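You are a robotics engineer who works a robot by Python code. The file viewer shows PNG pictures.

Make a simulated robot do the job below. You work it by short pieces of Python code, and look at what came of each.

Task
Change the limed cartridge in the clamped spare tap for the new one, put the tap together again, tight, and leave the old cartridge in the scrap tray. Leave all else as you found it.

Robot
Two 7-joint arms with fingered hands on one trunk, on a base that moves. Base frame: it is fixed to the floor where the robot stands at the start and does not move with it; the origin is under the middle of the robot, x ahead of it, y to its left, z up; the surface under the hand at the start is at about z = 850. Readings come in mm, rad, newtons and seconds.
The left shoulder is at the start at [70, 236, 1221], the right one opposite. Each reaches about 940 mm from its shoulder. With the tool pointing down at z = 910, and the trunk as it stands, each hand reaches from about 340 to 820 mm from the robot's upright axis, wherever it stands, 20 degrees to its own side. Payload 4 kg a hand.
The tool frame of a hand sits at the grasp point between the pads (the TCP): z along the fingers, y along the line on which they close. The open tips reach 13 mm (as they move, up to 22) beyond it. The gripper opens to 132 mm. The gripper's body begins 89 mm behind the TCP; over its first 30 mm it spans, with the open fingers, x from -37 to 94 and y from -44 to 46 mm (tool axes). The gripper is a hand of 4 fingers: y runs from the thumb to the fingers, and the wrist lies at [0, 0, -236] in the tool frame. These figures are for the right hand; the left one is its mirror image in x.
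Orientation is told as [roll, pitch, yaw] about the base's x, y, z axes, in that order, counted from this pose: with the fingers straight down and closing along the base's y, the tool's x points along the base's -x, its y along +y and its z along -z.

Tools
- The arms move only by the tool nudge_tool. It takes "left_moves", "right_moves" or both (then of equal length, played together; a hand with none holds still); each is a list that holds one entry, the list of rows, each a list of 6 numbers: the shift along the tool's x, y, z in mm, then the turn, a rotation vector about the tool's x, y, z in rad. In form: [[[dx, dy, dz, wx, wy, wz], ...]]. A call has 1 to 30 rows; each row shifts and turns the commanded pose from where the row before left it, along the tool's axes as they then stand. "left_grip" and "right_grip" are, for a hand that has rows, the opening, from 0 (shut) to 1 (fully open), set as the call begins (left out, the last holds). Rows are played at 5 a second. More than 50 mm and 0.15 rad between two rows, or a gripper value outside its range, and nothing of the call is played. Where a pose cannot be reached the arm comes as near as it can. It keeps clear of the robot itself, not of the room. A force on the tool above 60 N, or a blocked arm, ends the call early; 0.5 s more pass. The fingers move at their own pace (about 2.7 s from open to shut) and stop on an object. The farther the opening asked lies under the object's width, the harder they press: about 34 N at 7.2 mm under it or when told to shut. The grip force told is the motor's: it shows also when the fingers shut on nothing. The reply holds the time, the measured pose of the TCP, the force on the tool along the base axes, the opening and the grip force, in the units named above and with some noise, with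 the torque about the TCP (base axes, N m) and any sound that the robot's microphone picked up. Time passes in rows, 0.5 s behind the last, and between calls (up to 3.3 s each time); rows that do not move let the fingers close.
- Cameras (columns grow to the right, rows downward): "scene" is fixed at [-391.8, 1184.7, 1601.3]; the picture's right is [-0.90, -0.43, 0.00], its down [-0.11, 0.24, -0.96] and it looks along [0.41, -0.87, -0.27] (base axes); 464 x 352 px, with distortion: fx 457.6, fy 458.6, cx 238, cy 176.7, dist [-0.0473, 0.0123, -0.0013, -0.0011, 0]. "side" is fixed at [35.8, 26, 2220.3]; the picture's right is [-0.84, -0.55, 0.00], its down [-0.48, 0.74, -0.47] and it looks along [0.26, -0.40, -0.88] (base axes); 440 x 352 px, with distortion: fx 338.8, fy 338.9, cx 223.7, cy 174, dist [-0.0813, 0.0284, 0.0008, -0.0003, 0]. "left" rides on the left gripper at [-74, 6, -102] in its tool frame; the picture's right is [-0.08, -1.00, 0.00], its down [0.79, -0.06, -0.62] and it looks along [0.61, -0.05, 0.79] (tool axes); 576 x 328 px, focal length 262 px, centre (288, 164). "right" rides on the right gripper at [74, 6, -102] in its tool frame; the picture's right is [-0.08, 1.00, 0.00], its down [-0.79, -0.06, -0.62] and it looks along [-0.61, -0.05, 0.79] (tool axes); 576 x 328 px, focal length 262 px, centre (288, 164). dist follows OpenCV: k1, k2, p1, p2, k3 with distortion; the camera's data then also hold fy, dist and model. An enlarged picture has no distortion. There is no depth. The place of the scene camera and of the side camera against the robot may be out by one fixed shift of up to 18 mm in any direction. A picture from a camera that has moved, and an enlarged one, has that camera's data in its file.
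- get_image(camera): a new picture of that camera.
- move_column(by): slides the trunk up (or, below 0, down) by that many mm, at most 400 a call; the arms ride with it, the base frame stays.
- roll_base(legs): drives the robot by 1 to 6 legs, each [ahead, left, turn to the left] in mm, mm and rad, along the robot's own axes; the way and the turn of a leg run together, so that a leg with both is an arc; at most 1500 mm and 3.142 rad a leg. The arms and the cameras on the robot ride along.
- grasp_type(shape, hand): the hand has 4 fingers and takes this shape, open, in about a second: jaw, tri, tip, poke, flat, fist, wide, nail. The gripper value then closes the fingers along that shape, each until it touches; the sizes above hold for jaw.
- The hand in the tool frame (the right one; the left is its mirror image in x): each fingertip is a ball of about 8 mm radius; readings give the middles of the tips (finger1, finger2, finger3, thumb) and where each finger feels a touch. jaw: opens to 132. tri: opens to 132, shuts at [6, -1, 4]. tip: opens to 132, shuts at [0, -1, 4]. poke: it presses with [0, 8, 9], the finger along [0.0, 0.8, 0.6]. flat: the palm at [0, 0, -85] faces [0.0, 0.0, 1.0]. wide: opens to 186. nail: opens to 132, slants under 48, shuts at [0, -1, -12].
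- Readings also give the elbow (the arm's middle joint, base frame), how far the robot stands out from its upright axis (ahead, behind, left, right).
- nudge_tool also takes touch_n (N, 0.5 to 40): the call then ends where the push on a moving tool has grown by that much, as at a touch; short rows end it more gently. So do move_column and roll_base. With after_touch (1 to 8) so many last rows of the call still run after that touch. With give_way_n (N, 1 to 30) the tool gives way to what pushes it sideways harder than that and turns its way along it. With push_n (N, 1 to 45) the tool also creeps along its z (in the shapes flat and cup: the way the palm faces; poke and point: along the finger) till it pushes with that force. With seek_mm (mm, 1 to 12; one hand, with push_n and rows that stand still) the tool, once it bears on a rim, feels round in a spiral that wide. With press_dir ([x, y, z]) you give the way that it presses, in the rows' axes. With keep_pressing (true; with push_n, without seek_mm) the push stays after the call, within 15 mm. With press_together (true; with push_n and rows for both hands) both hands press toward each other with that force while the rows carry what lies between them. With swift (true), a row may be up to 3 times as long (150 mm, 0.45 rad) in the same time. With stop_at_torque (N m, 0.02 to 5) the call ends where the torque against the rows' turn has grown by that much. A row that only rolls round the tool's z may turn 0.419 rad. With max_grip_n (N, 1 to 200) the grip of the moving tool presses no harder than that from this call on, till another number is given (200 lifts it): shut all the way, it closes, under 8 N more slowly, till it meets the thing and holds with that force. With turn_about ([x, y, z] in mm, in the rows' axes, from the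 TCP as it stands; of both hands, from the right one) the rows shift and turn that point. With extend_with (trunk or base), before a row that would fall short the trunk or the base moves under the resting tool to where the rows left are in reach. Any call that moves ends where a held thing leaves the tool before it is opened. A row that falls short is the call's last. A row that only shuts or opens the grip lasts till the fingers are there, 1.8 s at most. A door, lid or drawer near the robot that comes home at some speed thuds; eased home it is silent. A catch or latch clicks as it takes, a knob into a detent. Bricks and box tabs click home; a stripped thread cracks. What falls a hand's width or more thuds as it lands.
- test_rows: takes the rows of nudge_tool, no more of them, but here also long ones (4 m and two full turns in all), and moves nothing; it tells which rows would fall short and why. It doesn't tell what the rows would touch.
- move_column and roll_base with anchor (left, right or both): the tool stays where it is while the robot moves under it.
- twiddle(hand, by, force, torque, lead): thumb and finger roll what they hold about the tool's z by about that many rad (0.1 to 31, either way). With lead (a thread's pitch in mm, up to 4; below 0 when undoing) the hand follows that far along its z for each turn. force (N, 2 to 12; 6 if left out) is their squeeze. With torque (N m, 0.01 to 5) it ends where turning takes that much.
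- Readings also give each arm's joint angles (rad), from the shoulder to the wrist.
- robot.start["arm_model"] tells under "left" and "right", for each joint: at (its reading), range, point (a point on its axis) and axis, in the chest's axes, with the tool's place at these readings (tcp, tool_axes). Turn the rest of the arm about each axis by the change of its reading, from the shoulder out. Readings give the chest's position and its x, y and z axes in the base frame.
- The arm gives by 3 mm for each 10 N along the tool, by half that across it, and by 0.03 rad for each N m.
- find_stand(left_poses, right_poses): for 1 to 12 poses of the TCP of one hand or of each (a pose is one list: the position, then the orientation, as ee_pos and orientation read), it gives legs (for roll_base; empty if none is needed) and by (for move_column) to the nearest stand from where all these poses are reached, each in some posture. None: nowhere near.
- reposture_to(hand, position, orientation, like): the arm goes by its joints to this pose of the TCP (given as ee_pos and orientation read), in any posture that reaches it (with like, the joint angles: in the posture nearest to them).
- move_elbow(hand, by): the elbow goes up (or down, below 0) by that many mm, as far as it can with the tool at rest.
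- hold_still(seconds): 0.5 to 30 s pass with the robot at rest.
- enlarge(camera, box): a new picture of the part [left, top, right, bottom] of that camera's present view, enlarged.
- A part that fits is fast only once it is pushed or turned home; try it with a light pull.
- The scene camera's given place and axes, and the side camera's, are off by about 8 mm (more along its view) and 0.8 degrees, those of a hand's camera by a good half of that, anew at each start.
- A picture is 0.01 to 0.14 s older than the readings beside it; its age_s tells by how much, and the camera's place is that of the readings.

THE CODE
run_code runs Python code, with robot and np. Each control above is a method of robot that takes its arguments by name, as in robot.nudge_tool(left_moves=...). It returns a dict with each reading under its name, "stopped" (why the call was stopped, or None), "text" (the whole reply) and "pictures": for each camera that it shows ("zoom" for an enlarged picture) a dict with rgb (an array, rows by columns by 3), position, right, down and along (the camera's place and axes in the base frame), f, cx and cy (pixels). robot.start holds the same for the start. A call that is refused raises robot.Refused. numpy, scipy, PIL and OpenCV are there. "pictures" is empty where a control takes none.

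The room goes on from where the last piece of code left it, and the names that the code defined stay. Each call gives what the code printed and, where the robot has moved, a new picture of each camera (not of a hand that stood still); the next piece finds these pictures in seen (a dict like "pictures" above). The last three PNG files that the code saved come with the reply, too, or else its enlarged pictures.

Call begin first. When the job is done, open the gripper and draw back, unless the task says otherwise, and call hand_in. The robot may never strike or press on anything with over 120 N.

Request:
begin()

```text
The code runs in /workdir/runs/start0.
t: 0.0
left_ee_pos: [465.0, 137.6, 1086.3]
left_orientation: [-0.001, 0.001, -0.001]
left_force: [-0.3, 0.6, 0.1]
left_ft_torque: [0.02, -0.01, 0.01]
left_width: 131.8
left_grasp_force: 0.0
left_shape: jaw
left_fingertips: [[-23.4, 74.3, 5.8], [0.2, 74.0, 5.2], [23.3, 73.7, 5.2], [0.4, -76.3, 3.5]]
left_joint angles: [2.353, 0.524, -2.0, 1.981, -1.299, 0.604, -1.745]
left_elbow: [304.3, 381.6, 1431.3]
right_ee_pos: [402.9, -271.7, 1140.2]
right_orientation: [-0.001, 0.0, 0.0]
right_force: [0.1, 0.1, -0.5]
right_ft_torque: [-0.01, 0.01, 0.01]
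right_width: 131.9
right_grasp_force: 0.0
right_shape: jaw
right_fingertips: [[23.9, 74.2, 4.7], [-0.6, 74.4, 5.3], [-23.7, 73.6, 4.6], [-0.3, -75.6, 4.0]]
right_joint angles: [-0.187, 2.461, 0.581, 2.192, -1.126, 0.815, 1.178]
right_elbow: [146.7, -439.5, 1491.7]
trunk travel left (down, up): [-700.0, 240.0]
robot x, y, heading: [-6.1, -1.4, 0.001]
stands out: [565.0, 288.0, 459.0, 522.0]
chest position: [4.3, -1.0, 1219.5]
chest axes: [[1.0, 0.0, -0.0028], [0.0, 1.0, 0.0004], [0.0028, -0.0004, 1.0]]
at 0 s; pictures: scene, right, left, side
```

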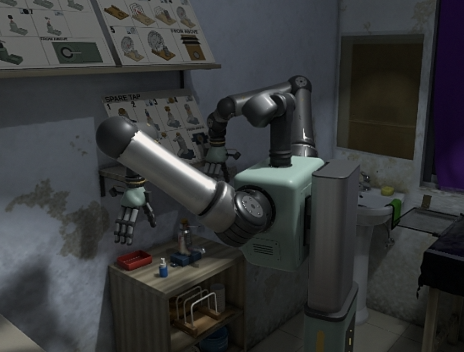

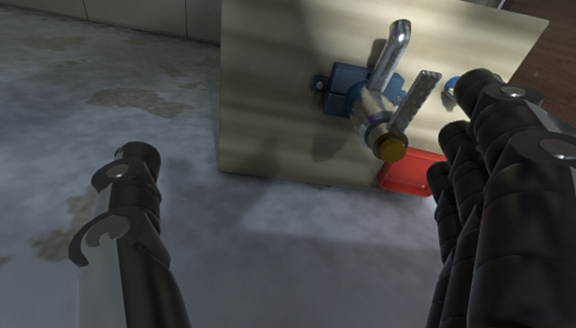

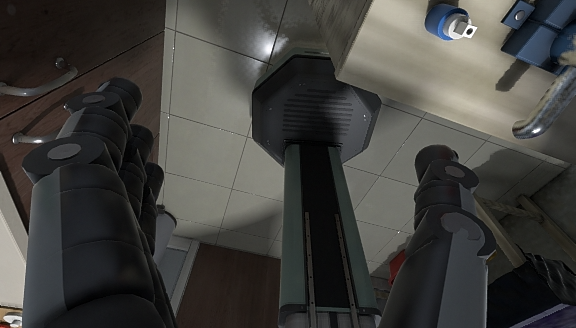

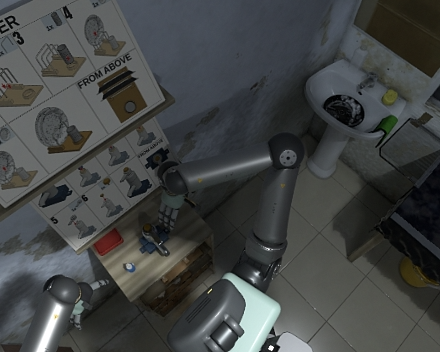

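```python
from PIL import Image
import json
print(robot.start.keys())
for k,v in robot.start['pictures'].items():
    print(k,{a:(b if a!='rgb' else b.shape) for a,b in v.items()})
print(robot.start['arm_model'])
def save(p,name,scale=1):
    im=Image.fromarray(np.asarray(p['rgb']).astype(np.uint8))
    if scale!=1: im=im.resize((int(im.width*scale),int(im.height*scale)),Image.LANCZOS)
    im.save(name)
r=robot.enlarge(camera='scene',box=[95,85,215,175]); save(r['pictures']['zoom'],'a.png')
print(r['text'])
r=robot.enlarge(camera='side',box=[30,115,180,255]); save(r['pictures']['zoom'],'b.png')
r=robot.enlarge(camera='scene',box=[110,205,230,295]); save(r['pictures']['zoom'],'c.png')
```

```text
dict_keys(['stopped', 'text', 't', 'left_ee_pos', 'left_orientation', 'left_force', 'left_ft_torque', 'left_width', 'left_grasp_force', 'left_shape', 'left_fingertips', 'left_joint angles', 'left_elbow', 'right_ee_pos', 'right_orientation', 'right_force', 'right_ft_torque', 'right_width', 'right_grasp_force', 'right_shape', 'right_fingertips', 'right_joint angles', 'right_elbow', 'trunk travel left (down, up)', 'robot x, y, heading', 'stands out', 'chest position', 'chest axes', 'pictures', 'arm_model'])
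scene {'position': array([-391.8, 1184.7, 1601.3]), 'right': array([-0.9043, -0.4268,  0.    ]), 'down': array([-0.1131,  0.2397, -0.9642]), 'along': array([ 0.4116, -0.872 , -0.265 ]), 'f': 457.6, 'cx': 238.0, 'cy': 176.7, 'fy': 458.6, 'dist': array([-0.0473,  0.0123, -0.0013, -0.0011,  0.    ]), 'model': 'radial', 'age_s': 0.107, 'rgb': (352, 464, 3)}
right {'position': array([ 328.7, -264.8, 1243.2]), 'right': array([0.0777, 0.997 , 0.0014]), 'down': array([ 0.7854, -0.0621,  0.6159]), 'along': array([ 0.6141, -0.0467, -0.7879]), 'f': 261.7, 'cx': 288.0, 'cy': 164.0, 'age_s': 0.103, 'rgb': (328, 576, 3)}
left {'position': array([ 538.9,  142.7, 1187.9]), 'right': array([ 7.630e-02, -9.971e-01,  7.000e-04]), 'down': array([-0.7829, -0.0594,  0.6193]), 'along': array([-0.6174, -0.0478, -0.7852]), 'f': 261.7, 'cx': 288.0, 'cy': 164.0, 'age_s': 0.087, 'rgb': (328, 576, 3)}
side {'position': array([  35.8,   26. , 2220.3]), 'right': array([-0.8378, -0.546 ,  0.    ]), 'down': array([-0.4808,  0.7378, -0.4738]), 'along': array([ 0.2587, -0.397 , -0.8806]), 'f': 338.8, 'cx': 223.7, 'cy': 174.0, 'fy': 338.9, 'dist': array([-0.0813,  0.0284,  0.0008, -0.0003,  0.    ]), 'model': 'radial', 'age_s': 0.109, 'rgb': (352, 440, 3)}
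{'left': {'at': [2.35218, 0.52325, -1.99997, 1.98165, -1.2987, 0.60388, -1.74603], 'range': [[-1.15192, 2.96706], [-0.40143, 2.56563], [-2.56563, 2.56563], [0.03491, 2.51327], [-1.46608, 1.46608], [-2.00713, 2.00713], [-3.00197, 3.00197]], 'point': [[66.6, 162.8, 0.4], [66.6, 236.0, 0.4], [130.5, 288.1, 64.1], [298.9, 385.0, 213.6], [413.8, 131.2, 170.0], [457.9, 139.0, 105.6], [458.1, 139.0, 50.6]], 'axis': [[0.0, -1.0, 0.0004], [-0.7062, 0.0003, 0.708], [-0.6132, -0.5, -0.6115], [0.495, 0.3601, -0.7908], [-0.808, -0.1438, -0.5713], [-0.1746, 0.9846, -0.0009], [-0.0042, 0.0002, 1.0]], 'slides': [False, False, False, False, False, False, False], 'tcp': [458.9, 139.0, -130.8], 'tool_axes': [[-1.0, -0.0002, -0.0042], [-0.0002, 1.0, -0.0002], [0.0042, -0.0002, -1.0]]}, 'right': {'at': [-0.1864, 2.46144, 0.58085, 2.19178, -1.12504, 0.81437, 1.17722], 'range': [[-1.15192, 2.96706], [-0.40143, 2.56563], [-2.56563, 2.56563], [0.03491, 2.51327], [-1.46608, 1.46608], [-2.00713, 2.00713], [-3.00197, 3.00197]], 'point': [[66.6, -161.8, 0.5], [66.6, -235.0, 0.6], [81.3, -300.5, 80.2], [143.6, -440.0, 272.0], [341.9, -248.5, 212.8], [394.9, -270.4, 159.2], [395.2, -270.5, 104.2]], 'axis': [[0.0, -1.0, 0.0004], [-0.9832, 0.0001, 0.1825], [0.1419, -0.6286, 0.7647], [-0.4436, 0.6502, 0.6168], [0.6303, -0.263, 0.7305], [0.3836, 0.9235, 0.0015], [0.0048, -0.0004, -1.0]], 'slides': [False, False, False, False, False, False, False], 'tcp': [396.0, -270.5, -77.1], 'tool_axes': [[-1.0, 0.0002, -0.0048], [0.0002, 1.0, -0.0004], [0.0048, -0.0004, -1.0]]}}
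3.85 times; it has an f, cx and cy of its own
at 0 s; pictures: a.png, b.png, c.png
```

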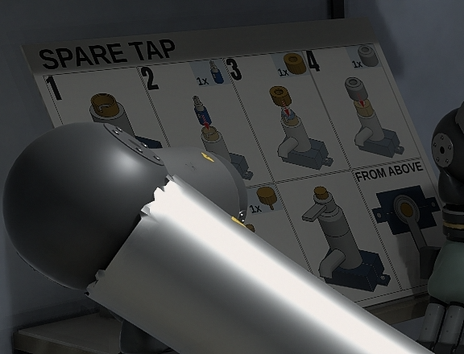

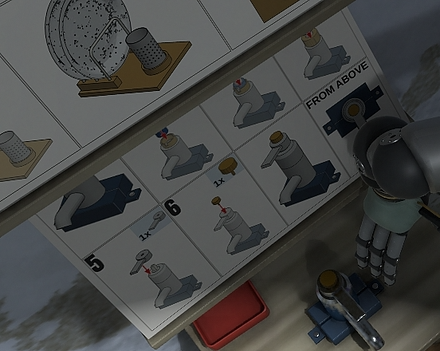

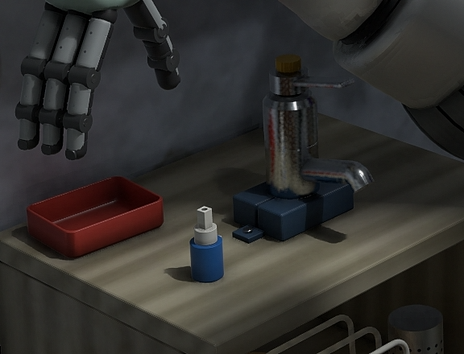

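```python
def zoom(cam,box,name,scale=2,gamma=0.7):
    r=robot.enlarge(camera=cam,box=box); p=r['pictures']['zoom']
    a=np.asarray(p['rgb']).astype(float)/255
    a=(a**gamma*255).astype(np.uint8)
    im=Image.fromarray(a)
    im=im.resize((int(im.width*scale),int(im.height*scale)),Image.LANCZOS)
    im.save(name)
    return p
p=zoom('scene',[105,92,165,137],'a.png')
p=zoom('scene',[145,92,205,137],'b.png')
p=zoom('scene',[150,120,215,168],'c.png')
```

```text
at 0 s; pictures: a.png, b.png, c.png
```

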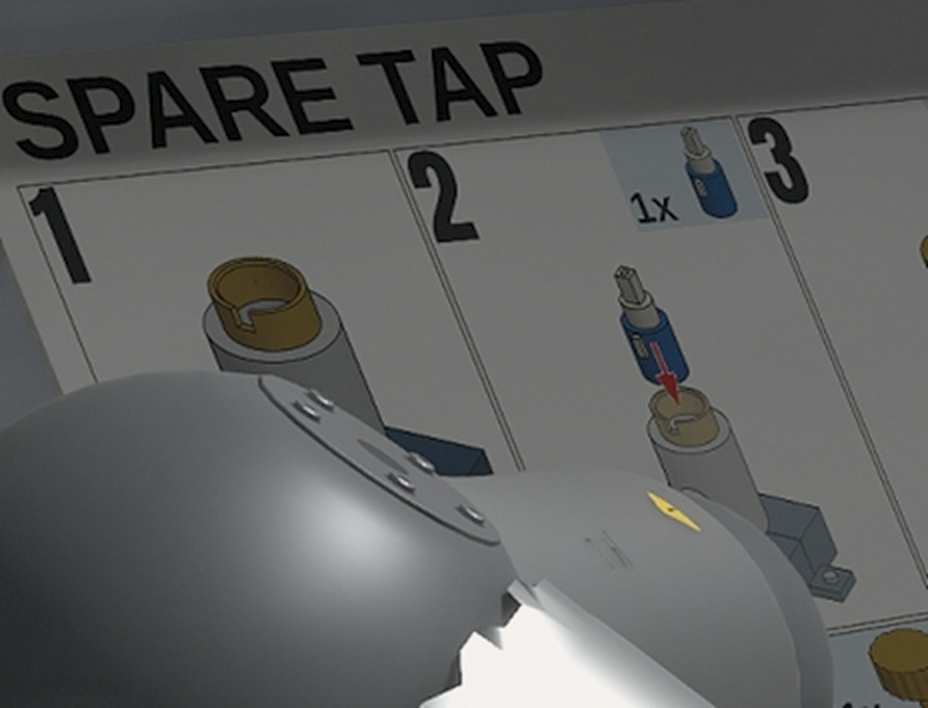

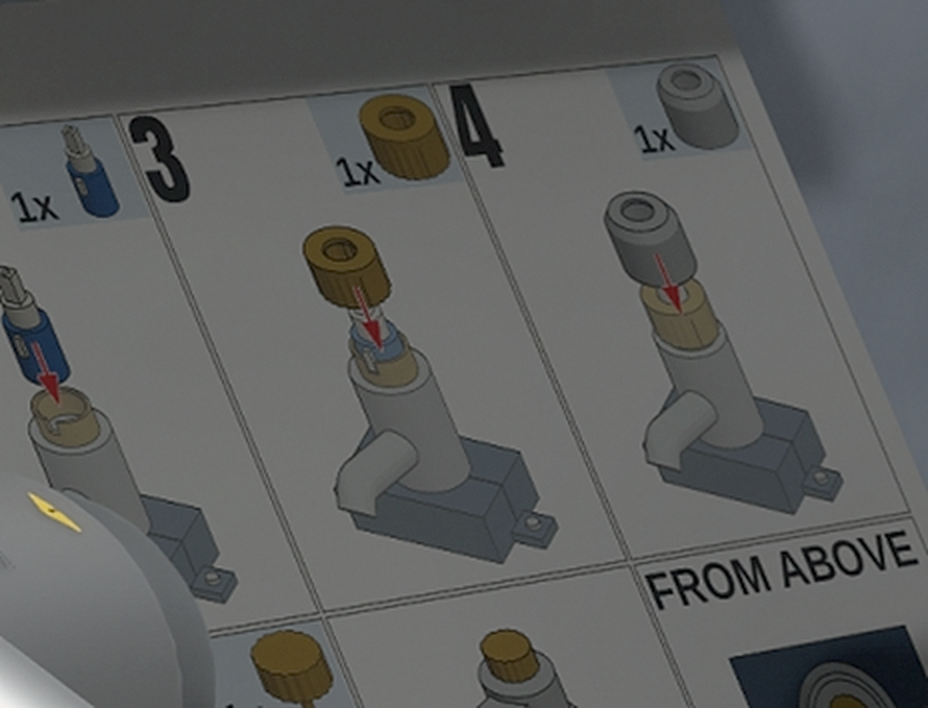

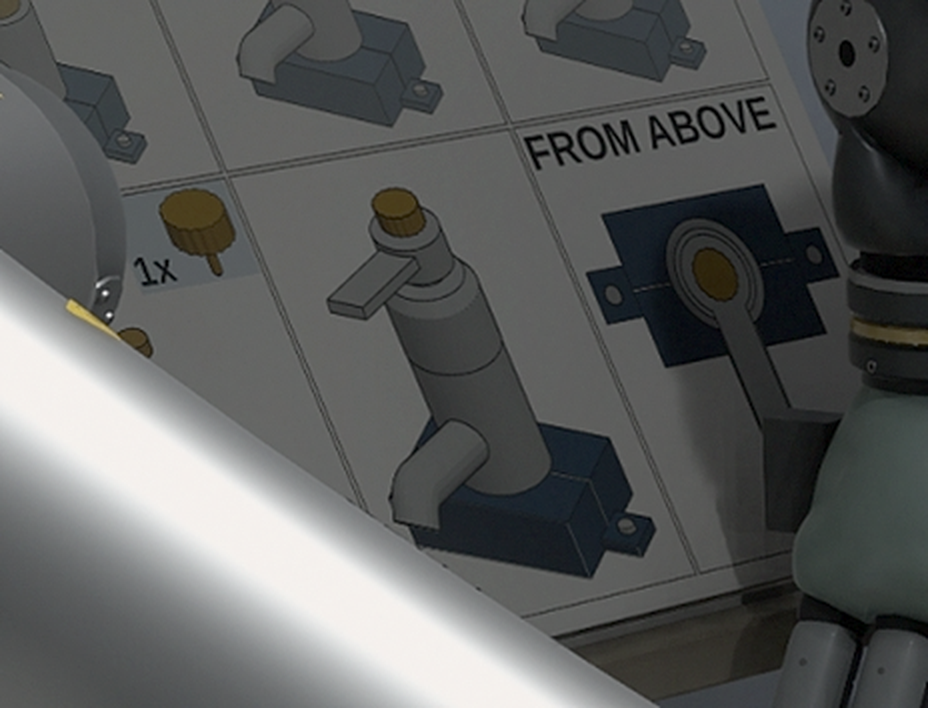

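```python
p=zoom('side',[50,160,130,230],'a.png')
p=zoom('right',[300,10,480,190],'b.png')
p=zoom('scene',[150,210,215,280],'c.png')
```

```text
at 0 s; pictures: a.png, b.png, c.png
```

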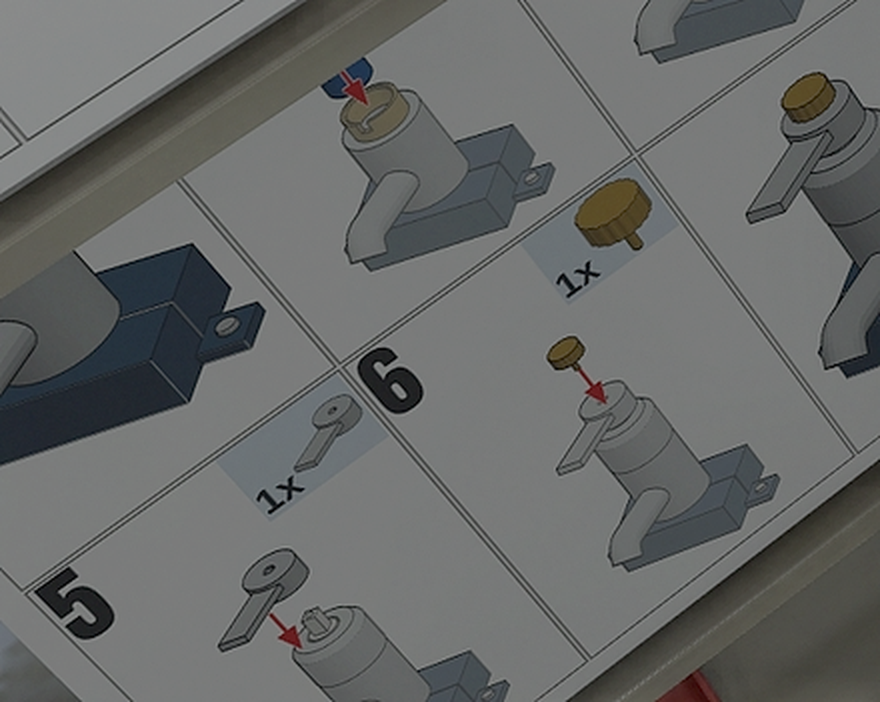

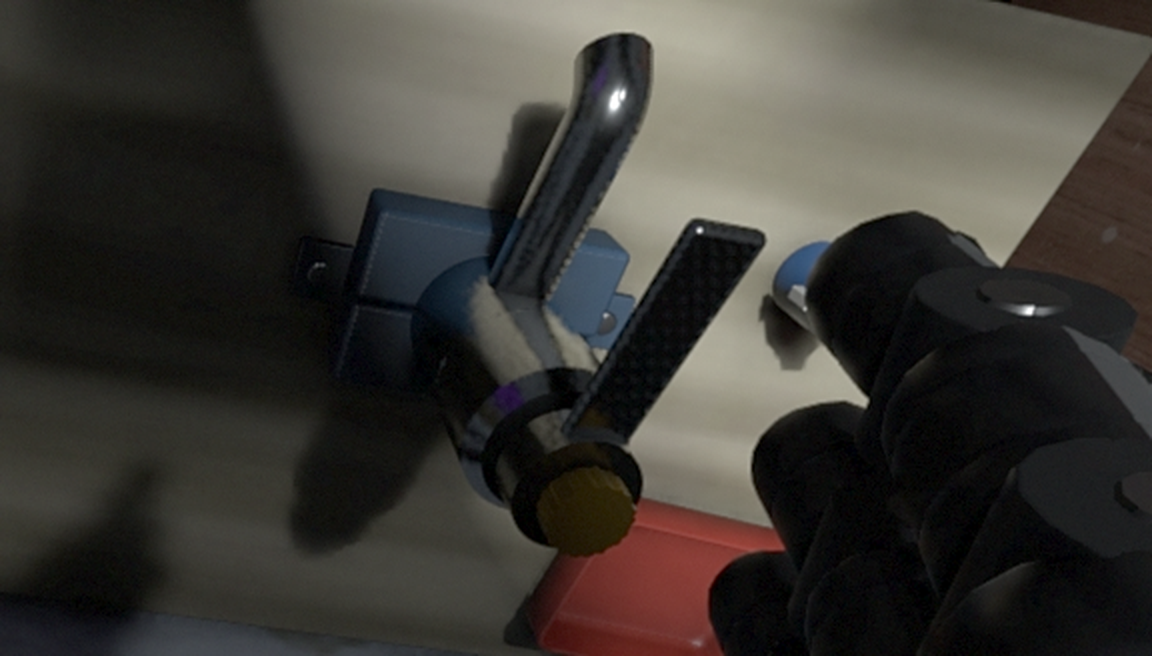

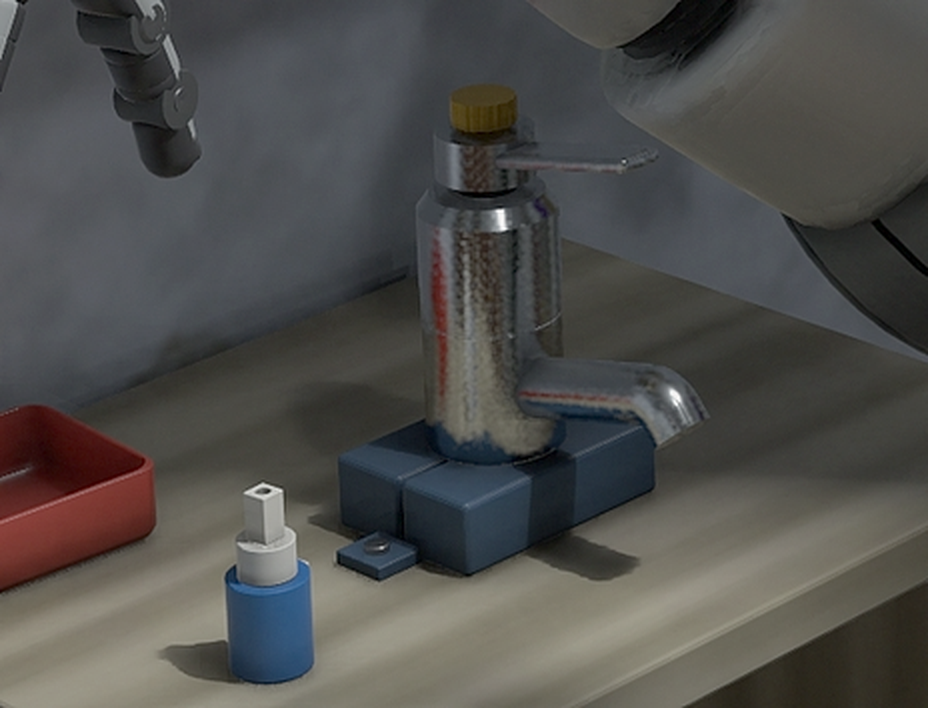

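```python
import cv2
from scipy.spatial.transform import Rotation as Rot
np.set_printoptions(precision=3,suppress=True,linewidth=150)
def ray(p,u,v):
    fx=p['f']; fy=p.get('fy',fx)
    if 'dist' in p and p['dist'] is not None:
        K=np.array([[fx,0,p['cx']],[0,fy,p['cy']],[0,0,1]])
        x,y=cv2.undistortPoints(np.array([[[u,v]]],float),K,np.array(p['dist'],float))[0,0]
    else: x,y=(u-p['cx'])/fx,(v-p['cy'])/fy
    d=np.array(p['right'])*x+np.array(p['down'])*y+np.array(p['along'])
    return np.array(p['position'],float),d/np.linalg.norm(d)
def proj(p,X):
    X=np.atleast_2d(np.array(X,float))-np.array(p['position'])
    c=np.stack([X@np.array(p['right']),X@np.array(p['down']),X@np.array(p['along'])],1)
    fx=p['f']; fy=p.get('fy',fx)
    if 'dist' in p and p['dist'] is not None:
        K=np.array([[fx,0,p['cx']],[0,fy,p['cy']],[0,0,1]])
        return cv2.projectPoints(c,np.zeros(3),np.zeros(3),K,np.array(p['dist'],float))[0][:,0]
    return np.stack([p['cx']+fx*c[:,0]/c[:,2],p['cy']+fy*c[:,1]/c[:,2]],1)
def tri(rays):
    A=np.zeros((3,3));b=np.zeros(3)
    for o,d in rays:
        M=np.eye(3)-np.outer(d,d);A+=M;b+=M@o
    X=np.linalg.solve(A,b)
    return X,[float(np.linalg.norm(np.cross(X-o,d))) for o,d in rays]
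def onz(p,u,v,z):
    o,d=ray(p,u,v); return o+d*(z-o[2])/d[2]
S0=robot.start['pictures']
pS=p
pR=zoom('right',[300,10,480,190],'b.png')
print({a:b for a,b in pR.items() if a!='rgb'},pR['rgb'].shape)
pT=zoom('side',[90,210,180,290],'a.png')
pL=zoom('left',[400,0,576,150],'c.png')
print(tri([ray(pS,483/2,97/2),ray(pR,586/2,516/2)]))
```

```text
{'position': array([ 328.7, -264.8, 1243.2]), 'right': array([0.078, 0.997, 0.001]), 'down': array([ 0.785, -0.062,  0.616]), 'along': array([ 0.614, -0.047, -0.788]), 'f': 477.0, 'cx': 102.1, 'cy': 280.6, 'age_s': 0.103} (328, 576, 3)
(array([ 482.873, -170.533, 1008.284]), [16.98656922741071, 16.986569227410612])
at 0 s; pictures: b.png, a.png, c.png
```

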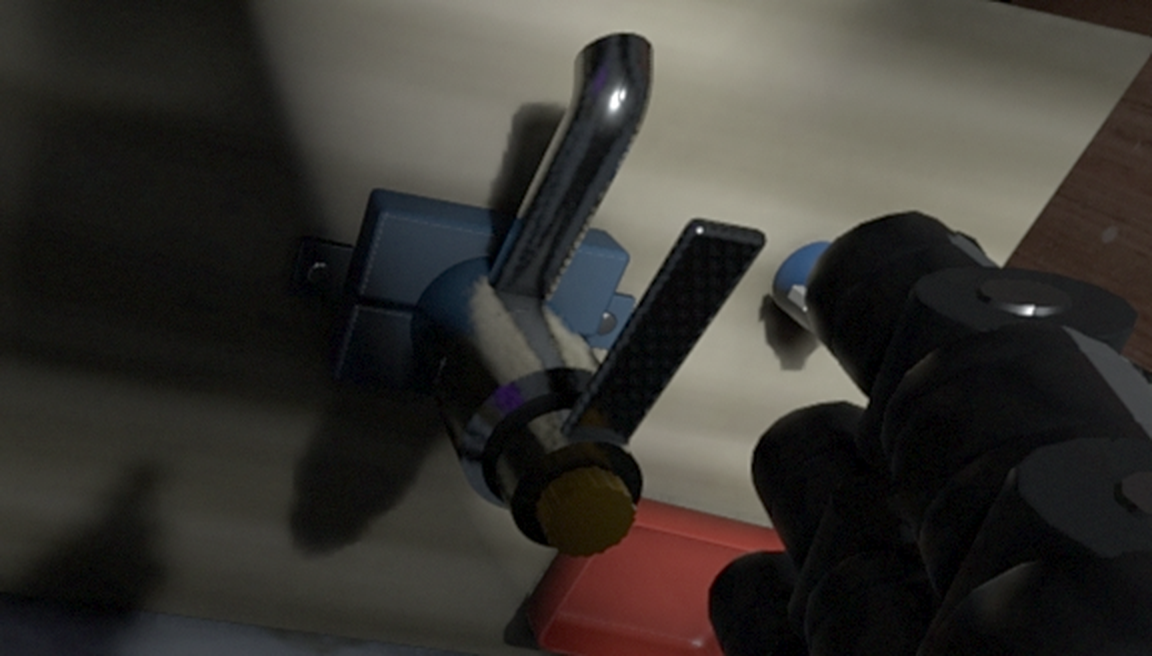

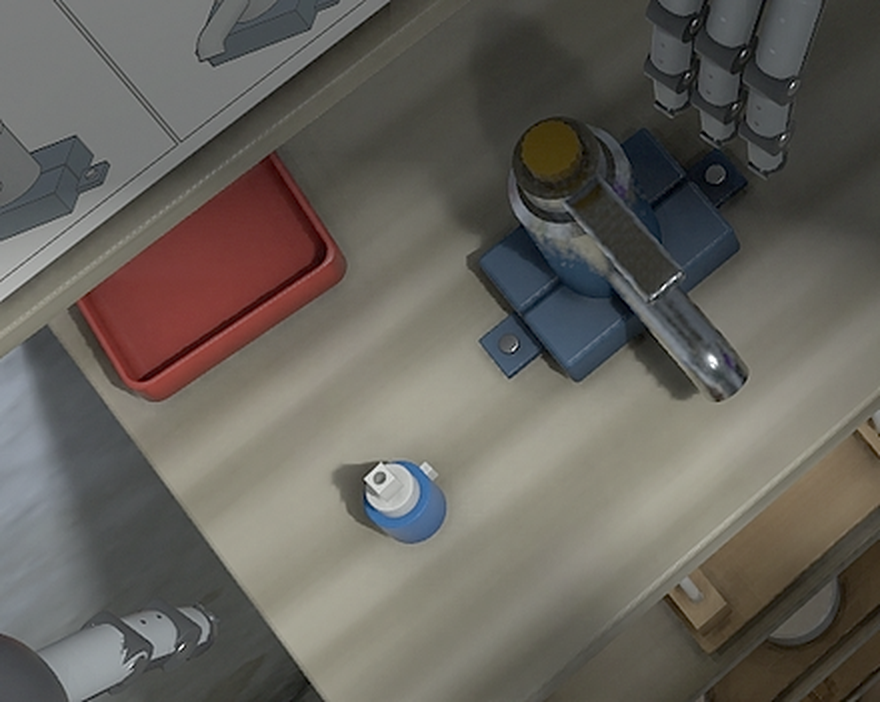

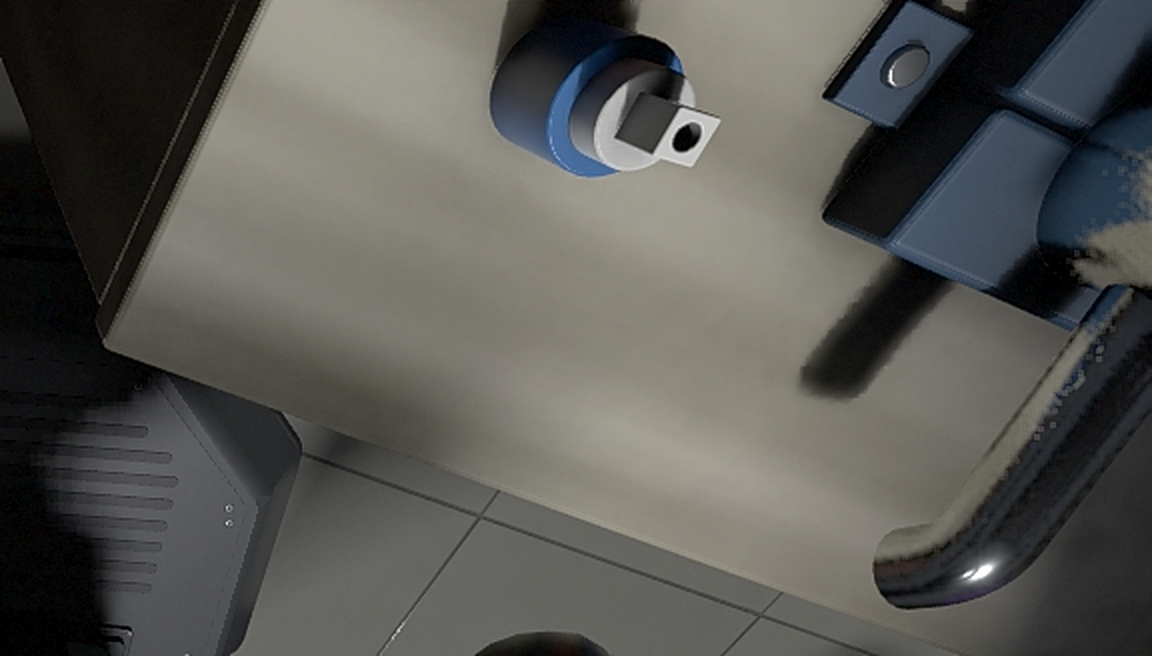

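```python
def T(*a): 
    X,e=tri([ray(p,u/2,v/2) for p,u,v in a]); return X,np.round(e,1)
print('screw',T((pT,550,147),(pR,586,516)), T((pT,550,147),(pS,483,97)))
print('bolt L',T((pT,509,343),(pL,908,66)),T((pR,607,320),(pL,908,66)),T((pT,509,343),(pS,376,545)))
print('cart top',T((pT,380,478),(pL,686,136)),T((pT,380,478),(pS,263,490)),T((pL,686,136),(pS,263,490)))
for nm,(u,v) in dict(bL=(607,320),bR=(318,270)).items(): print(nm,onz(pR,u/2,v/2,858))
print('cart',onz(pL,686/2,136/2,925),onz(pL,908/2,66/2,858))
print('table corner',onz(pL,105/2,345/2,850), onz(S0['right'],548,20,850),onz(S0['right'],220,171,850))
for u,v in [(345,265),(155,402),(275,160),(75,305),(50,320)]: print('tray side',onz(pT,u/2,v/2,860))
print(onz(pT,509/2,343/2,858),onz(pT,715/2,173/2,858))
zoom('scene',[80,60,240,220],'a.png')
zoom('side',[0,60,240,300],'b.png')
```

```text
screw (array([ 501.705, -168.398, 1018.167]), array([5., 5.])) (array([ 497.081, -182.148,  995.177]), array([19., 19.]))
bolt L (array([ 513.191, -106.448,  876.43 ]), array([3.8, 3.8])) (array([ 508.479, -109.817,  867.517]), array([1.2, 1.2])) (array([ 511.878, -120.372,  836.952]), array([19.7, 19.7]))
cart top (array([502.385, -23.139, 934.432]), array([2.9, 2.9])) (array([499.446, -34.537, 899.022]), array([19.1, 19.1])) (array([492.15 , -53.425, 886.049]), array([1.4, 1.4]))
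bL [ 511.832 -105.514  858.   ]
bR [ 480.151 -228.802  858.   ]
cart [498.946 -26.851 925.   ] [ 508.613 -118.055  858.   ]
table corner [419.455  69.511 850.   ] [419.236  76.896 850.   ] [ 641.98 -421.42  850.  ]
tray side [613.341 -96.517 860.   ]
tray side [644.368   2.888 860.   ]
tray side [ 677.348 -118.006  860.   ]
tray side [708.729 -10.858 860.   ]
tray side [713.616   1.057 860.   ]
[ 523.243 -110.376  858.   ] [ 492.783 -231.155  858.   ]
at 0 s; pictures: a.png, b.png
```

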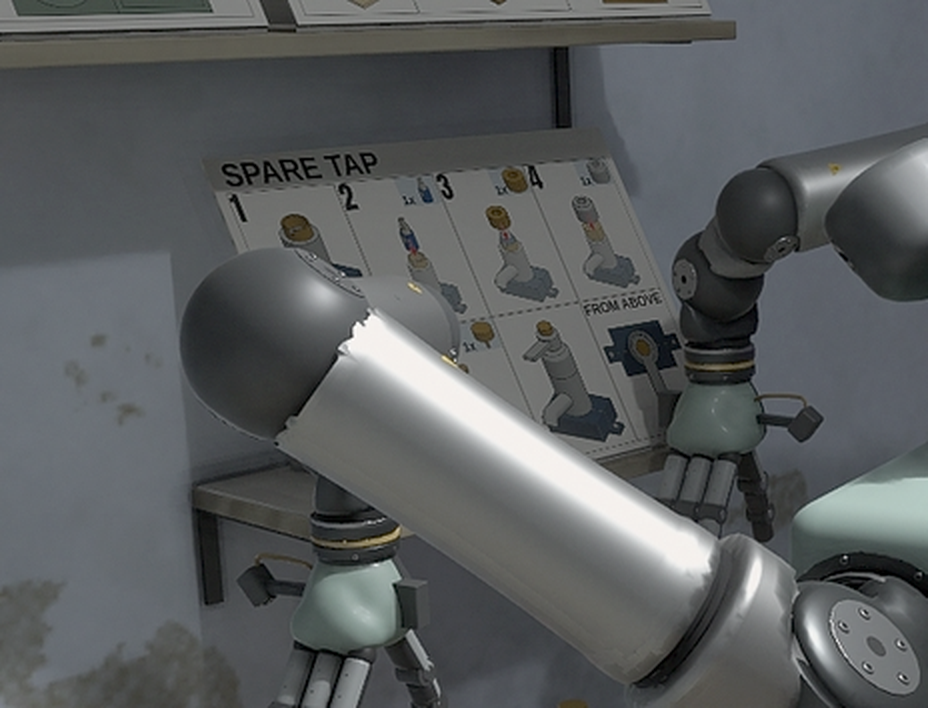

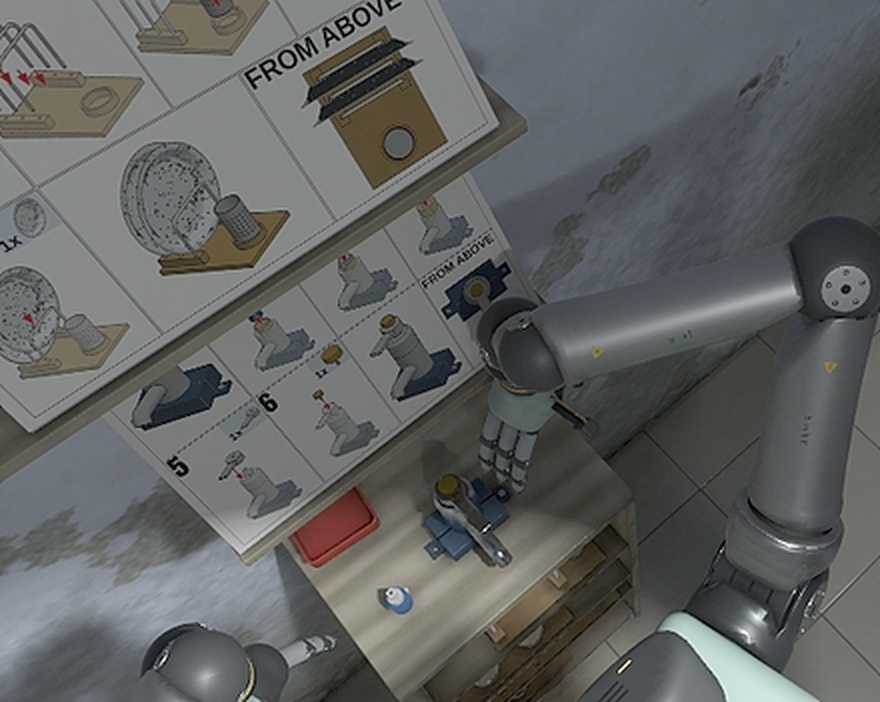

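```python
pA=robot.enlarge(camera='scene',box=[80,60,240,220])['pictures']['zoom']
pB=robot.enlarge(camera='side',box=[0,60,240,300])['pictures']['zoom']
print('upper shelf corner',T((pA,735,24),(pB,525,125)))
print('sheet fig', T((pA,545,327),(pB,387,320)), T((pA,640,345),(pB,478,288)),T((pA,482,332),(pB,330,355)))
for z in (1150,1180,1200,1220,1250):
    print(z,onz(pB,245/2,560/2,z),onz(pB,480/2,380/2,z),onz(pA,660/2,450/2,z),onz(pA,195/2,485/2,z))
```

```text
upper shelf corner (array([ 437.591, -388.696, 1554.109]), array([14.8, 14.8]))
sheet fig (array([ 547.625, -239.755, 1309.765]), array([18.4, 18.4])) (array([ 508.78 , -336.408, 1279.244]), array([15.5, 15.5])) (array([ 566.105, -173.078, 1315.686]), array([19., 19.]))
1150 [ 588.595   46.037 1150.   ] [ 506.158 -276.691 1150.   ] [ 542.44  -457.551 1150.   ] [ 852.674 -162.554 1150.   ]
1180 [ 573.101   45.475 1180.   ] [ 492.974 -268.207 1180.   ] [ 480.337 -348.383 1180.   ] [ 769.948  -72.995 1180.   ]
1200 [ 562.771   45.101 1200.   ] [ 484.184 -262.55  1200.   ] [ 438.935 -275.604 1200.   ] [ 714.797  -13.29  1200.   ]
1220 [ 552.441   44.727 1220.   ] [ 475.395 -256.894 1220.   ] [ 397.532 -202.825 1220.   ] [ 659.647   46.416 1220.   ]
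1250 [ 536.946   44.165 1250.   ] [ 462.211 -248.41  1250.   ] [ 335.429  -93.657 1250.   ] [ 576.921  135.974 1250.   ]
at 0 s; pictures: 016_zoom.png, 017_zoom.png
```

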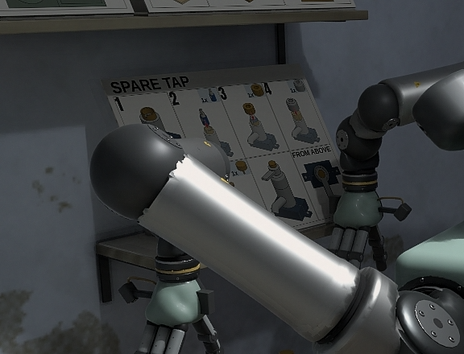

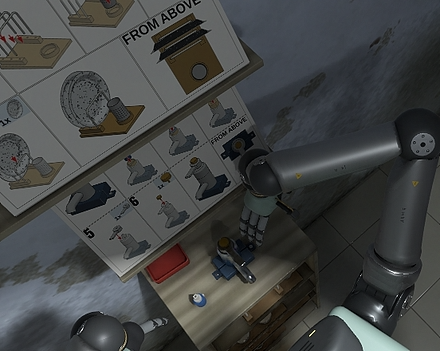

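```python
R0=np.diag([-1.,1,-1])
def R_of(o): return Rot.from_euler('xyz',o).as_matrix()@R0
def o_of(R): return Rot.from_matrix(R@R0).as_euler('xyz')
last=dict(robot.start)
LOG=[]
def upd(r):
    for k,v in r.items():
        if k not in('pictures',): last[k]=v
    return r
def pose(h): return np.array(last[h+'_ee_pos'],float),R_of(last[h+'_orientation'])
def rows_to(p,R,p1,R1,step=30,astep=0.12,nmin=1):
    rv=Rot.from_matrix(R.T@R1).as_rotvec()
    n=int(max(nmin,np.ceil(np.linalg.norm(p1-p)/step),np.ceil(np.linalg.norm(rv)/astep)))
    rows=[];Rc=R.copy();d=(p1-p)/n
    for i in range(n):
        rows.append([float(x) for x in list(Rc.T@d)+list(rv/n)])
        Rc=Rc@Rot.from_rotvec(rv/n).as_matrix()
    return rows
def st(h,r=None):
    print(h,'pos',np.array(last[h+'_ee_pos']),'ori',np.array(last[h+'_orientation']),'F',last[h+'_force'],'T',last[h+'_ft_torque'],'w',last[h+'_width'],'gf',last[h+'_grasp_force'],'stop',last.get('stopped'))
def nudge(h,rows,grip=None,**kw):
    a={h+'_moves':[rows]}
    if grip is not None: a[h+'_grip']=float(grip)
    a.update(kw)
    return upd(robot.nudge_tool(**a))
def goto(h,p1,R1=None,grip=None,step=30,astep=0.12,quiet=False,**kw):
    p,R=pose(h)
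    if R1 is None: R1=R
    rows=rows_to(p,R,np.array(p1,float),R1,step,astep)
    for i in range(0,len(rows),30):
        r=nudge(h,rows[i:i+30],grip,**kw)
        if r['stopped']: break
    if not quiet: st(h)
    return r
def test(h,p1,R1):
    p,R=pose(h)
    rows=rows_to(p,R,np.array(p1,float),R1,50,0.15)
    print(robot.test_rows(**{h+'_moves':[rows]})['text'])
def Rtilt(tilt,az,roll=0):
    # fingers lean 'tilt' from straight down toward azimuth az; roll about tool z
    return Rot.from_euler('z',az).as_matrix()@Rot.from_euler('y',-tilt).as_matrix()@R0@Rot.from_euler('z',roll).as_matrix()
R1=Rtilt(0.45,0)
test('right',[390,-250,1170],R1)
r=goto('right',[390,-250,1170],R1)
print(r['text'])
V1=r['pictures']
```

```text
every row is in reach
right fingertips at the last pose, as now bent (base frame): [[370.0, -175.0, 1157.0], [390.0, -175.0, 1167.0], [411.0, -175.0, 1177.0], [390.0, -324.0, 1168.0]]
right pos [ 391.3 -249.9 1168.9] ori [ 0.003 -0.426 -0.002] F [-0.7, 0.2, 0.2] T [-0.01, -0.03, 0.01] w 131.9 gf 0.0 stop None
t: 1.4
left_ee_pos: [465.4, 137.5, 1086.4]
left_orientation: [0.001, 0.002, -0.001]
left_force: [-0.7, -0.3, 0.8]
left_ft_torque: [-0.05, -0.02, 0.01]
left_width: 131.8
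left_grasp_force: 0.2
left_shape: jaw
left_fingertips: [[-23.4, 74.3, 5.8], [0.2, 74.0, 5.2], [23.3, 73.7, 5.2], [0.4, -76.3, 3.5]]
left_joint angles: [2.353, 0.522, -2.0, 1.979, -1.3, 0.606, -1.749]
left_elbow: [304.3, 381.6, 1431.3]
right_ee_pos: [391.3, -249.9, 1168.9]
right_orientation: [0.003, -0.426, -0.002]
right_force: [-0.7, 0.2, 0.2]
right_ft_torque: [-0.01, -0.03, 0.01]
right_width: 131.9
right_grasp_force: 0.0
right_shape: jaw
right_fingertips: [[23.9, 74.2, 4.7], [-0.6, 74.4, 5.3], [-23.7, 73.6, 4.6], [-0.3, -75.6, 4.0]]
right_joint angles: [-0.026, 2.229, 0.829, 2.513, -1.201, 0.531, 1.457]
right_elbow: [96.8, -495.0, 1448.9]
right joints allow a turn about the tool's z of: [1.396, -4.363]
trunk travel left (down, up): [-700.0, 240.0]
robot x, y, heading: [-6.1, -1.4, 0.001]
stands out: [566.0, 288.0, 459.0, 577.0]
chest position: [4.3, -1.1, 1219.2]
chest axes: [[1.0, 0.0, -0.0028], [0.0, 1.0, 0.0005], [0.0028, -0.0005, 1.0]]
at 1 s; pictures: scene, right, side
```

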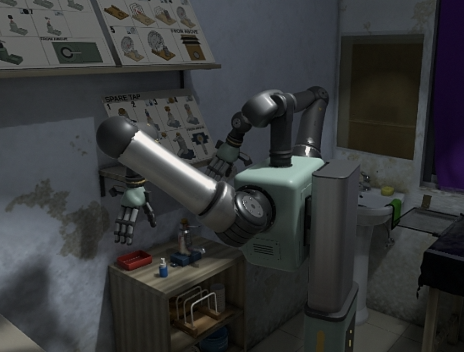

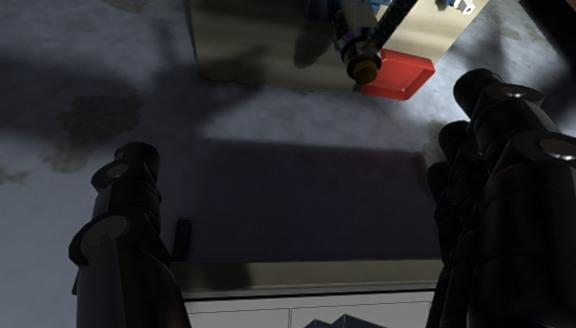

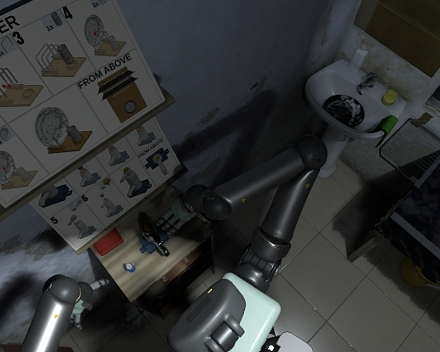

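```python
z1=zoom('right',[130,160,430,328],'a.png')
r=goto('right',[390,-250,1110],Rtilt(0.65,0))
V2=r['pictures']
z2=zoom('right',[130,160,430,328],'b.png')
print(z1['position'],z2['position'])
```

```text
right pos [ 390.4 -251.6 1169.9] ori [ 0.003 -0.424 -0.002] F [0.2, 0.6, -0.3] T [-0.01, 0.01, -0.02] w 131.9 gf 0.0 stop None
[ 282.2 -244.4 1230.4] [ 280.  -246.  1232.9]
at 2 s; pictures: scene, side, a.png, b.png
```

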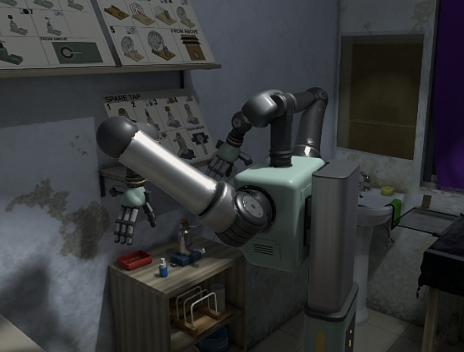

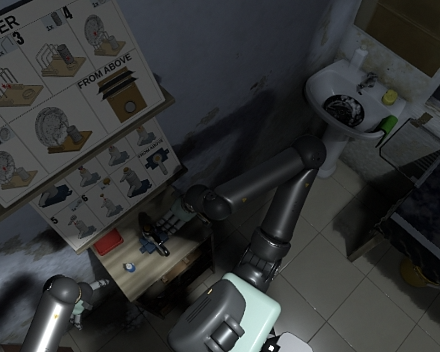

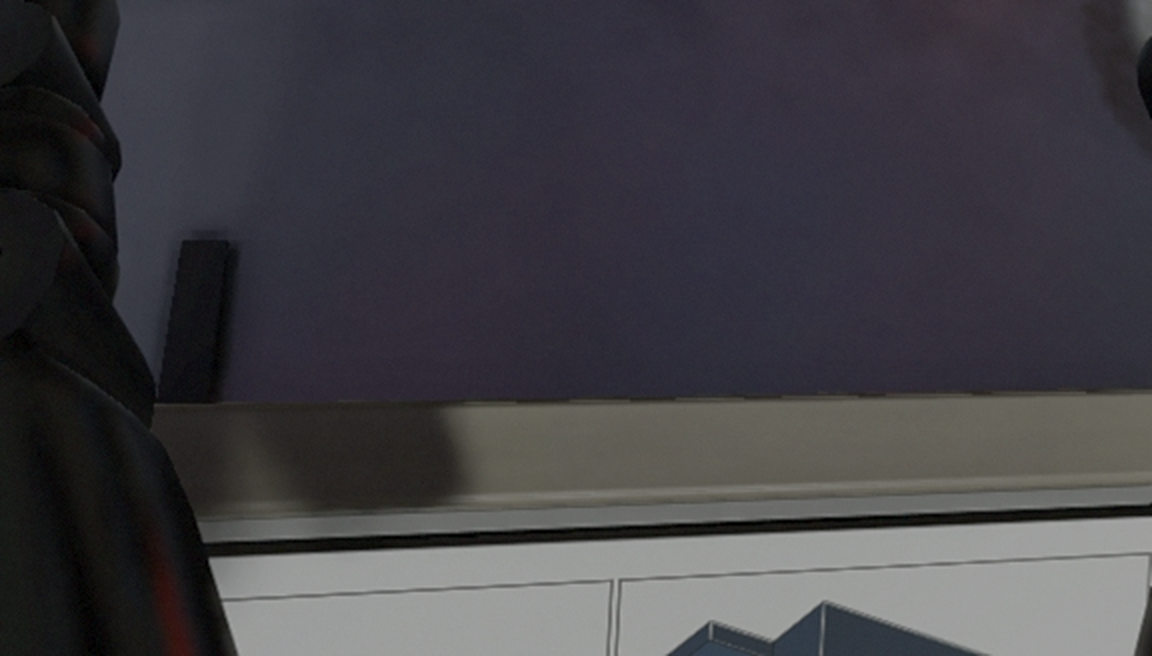

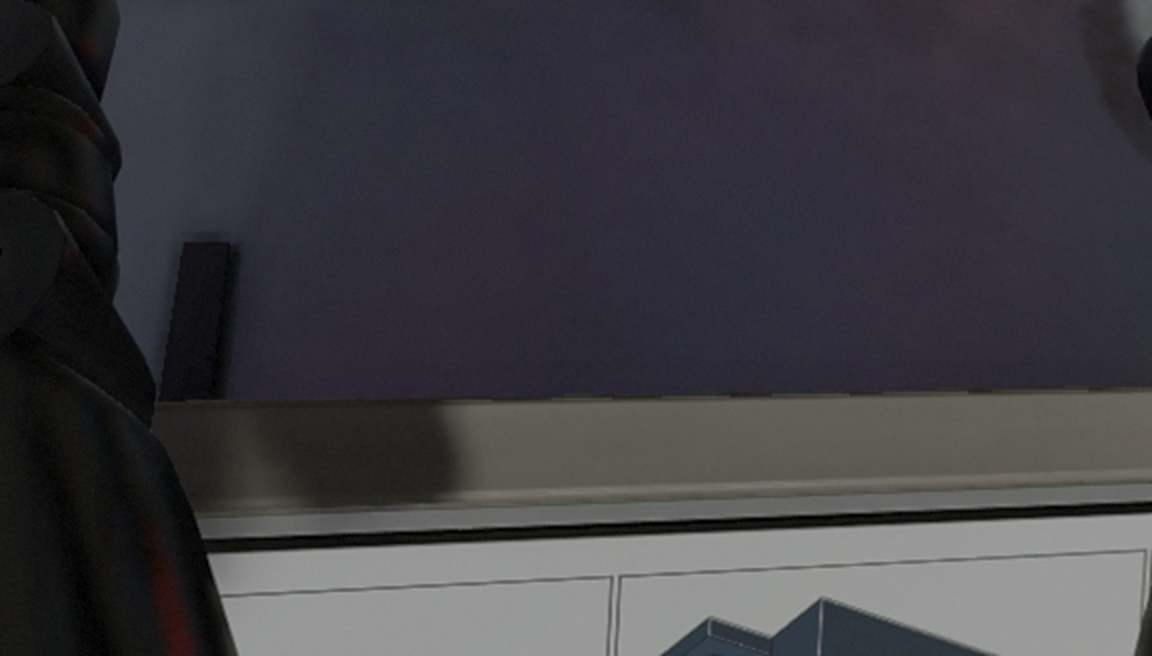

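```python
print(r['text'])
test('right',[390,-250,1110],Rtilt(0.42,0))
test('right',[420,-250,1080],Rtilt(0.42,0))
```

```text
t: 2.5
left_ee_pos: [465.0, 137.3, 1086.7]
left_orientation: [0.001, 0.001, -0.001]
left_force: [-0.1, 0.6, 0.7]
left_ft_torque: [0.01, -0.04, 0.03]
left_width: 131.8
left_grasp_force: 0.2
left_shape: jaw
left_fingertips: [[-23.4, 74.3, 5.8], [0.2, 74.0, 5.2], [23.3, 73.7, 5.2], [0.4, -76.3, 3.5]]
left_joint angles: [2.353, 0.522, -2.0, 1.979, -1.3, 0.606, -1.749]
left_elbow: [304.3, 381.6, 1431.3]
right_ee_pos: [390.4, -251.6, 1169.9]
right_orientation: [0.003, -0.424, -0.002]
right_force: [0.2, 0.6, -0.3]
right_ft_torque: [-0.01, 0.01, -0.02]
right_width: 131.9
right_grasp_force: 0.0
right_shape: jaw
right_fingertips: [[23.9, 74.2, 4.7], [-0.6, 74.4, 5.3], [-23.7, 73.6, 4.6], [-0.3, -75.6, 4.0]]
right_joint angles: [-0.045, 2.213, 0.862, 2.513, -1.227, 0.538, 1.454]
right_elbow: [100.9, -498.8, 1445.6]
right hand out of reach, approached as far as the arm can: row 1 (row 1: joint 4 at its end (1 is at the shoulder); short by 29.0 mm and 0.105 rad)
right joints allow a turn about the tool's z of: [1.396, -4.363]
trunk travel left (down, up): [-700.0, 240.0]
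robot x, y, heading: [-6.1, -1.4, 0.001]
stands out: [566.0, 288.0, 458.0, 579.0]
chest position: [4.1, -1.4, 1219.2]
chest axes: [[1.0, 0.0, -0.0026], [0.0, 1.0, 0.0007], [0.0026, -0.0007, 1.0]]
right hand would fall short: row 1, 2 (row 1: joint 4 at its end (1 is at the shoulder); short by 29.0 mm and 0.0 rad; the last pose is in reach with the trunk moved by -100.0 mm; with extend_with the robot looks for a place from which the rows are in reach)
right fingertips at the last pose, as now bent (base frame): [[370.0, -175.0, 1096.0], [391.0, -175.0, 1105.0], [412.0, -175.0, 1115.0], [391.0, -324.0, 1107.0]]
right hand would fall short: row 1, 2 (row 1: joint 4 at its end (1 is at the shoulder); short by 44.0 mm and 0.0 rad; the last pose is in reach with the trunk moved by -50.0 mm; with extend_with the robot looks for a place from which the rows are in reach)
right fingertips at the last pose, as now bent (base frame): [[400.0, -175.0, 1066.0], [421.0, -175.0, 1076.0], [442.0, -175.0, 1085.0], [421.0, -324.0, 1077.0]]
at 2 s; pictures: scene, side
```

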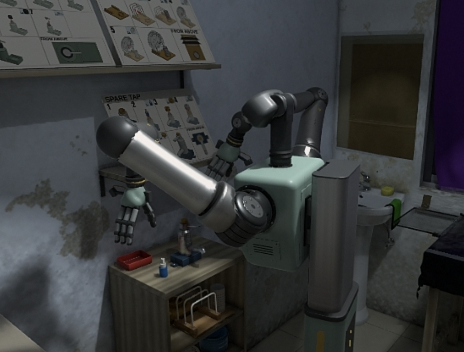

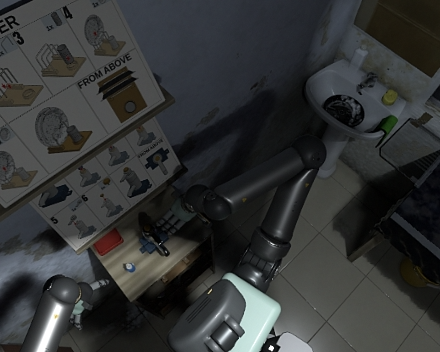

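```python
r=upd(robot.move_column(by=-70)); st('right')
V2=robot.get_image(camera='right')['pictures']
save(V2['right'],'a.png',2)
z3=zoom('right',[130,200,430,328],'b.png')
print(z3['position'])
```

```text
right pos [ 389.5 -250.4 1101.4] ori [ 0.003 -0.426  0.   ] F [-0.3, -1.2, 0.2] T [0.0, -0.02, 0.02] w 131.9 gf 0.0 stop None
[ 280.9 -244.8 1163.9]
at 4 s; pictures: scene, right, left, side, a.png, b.png
```

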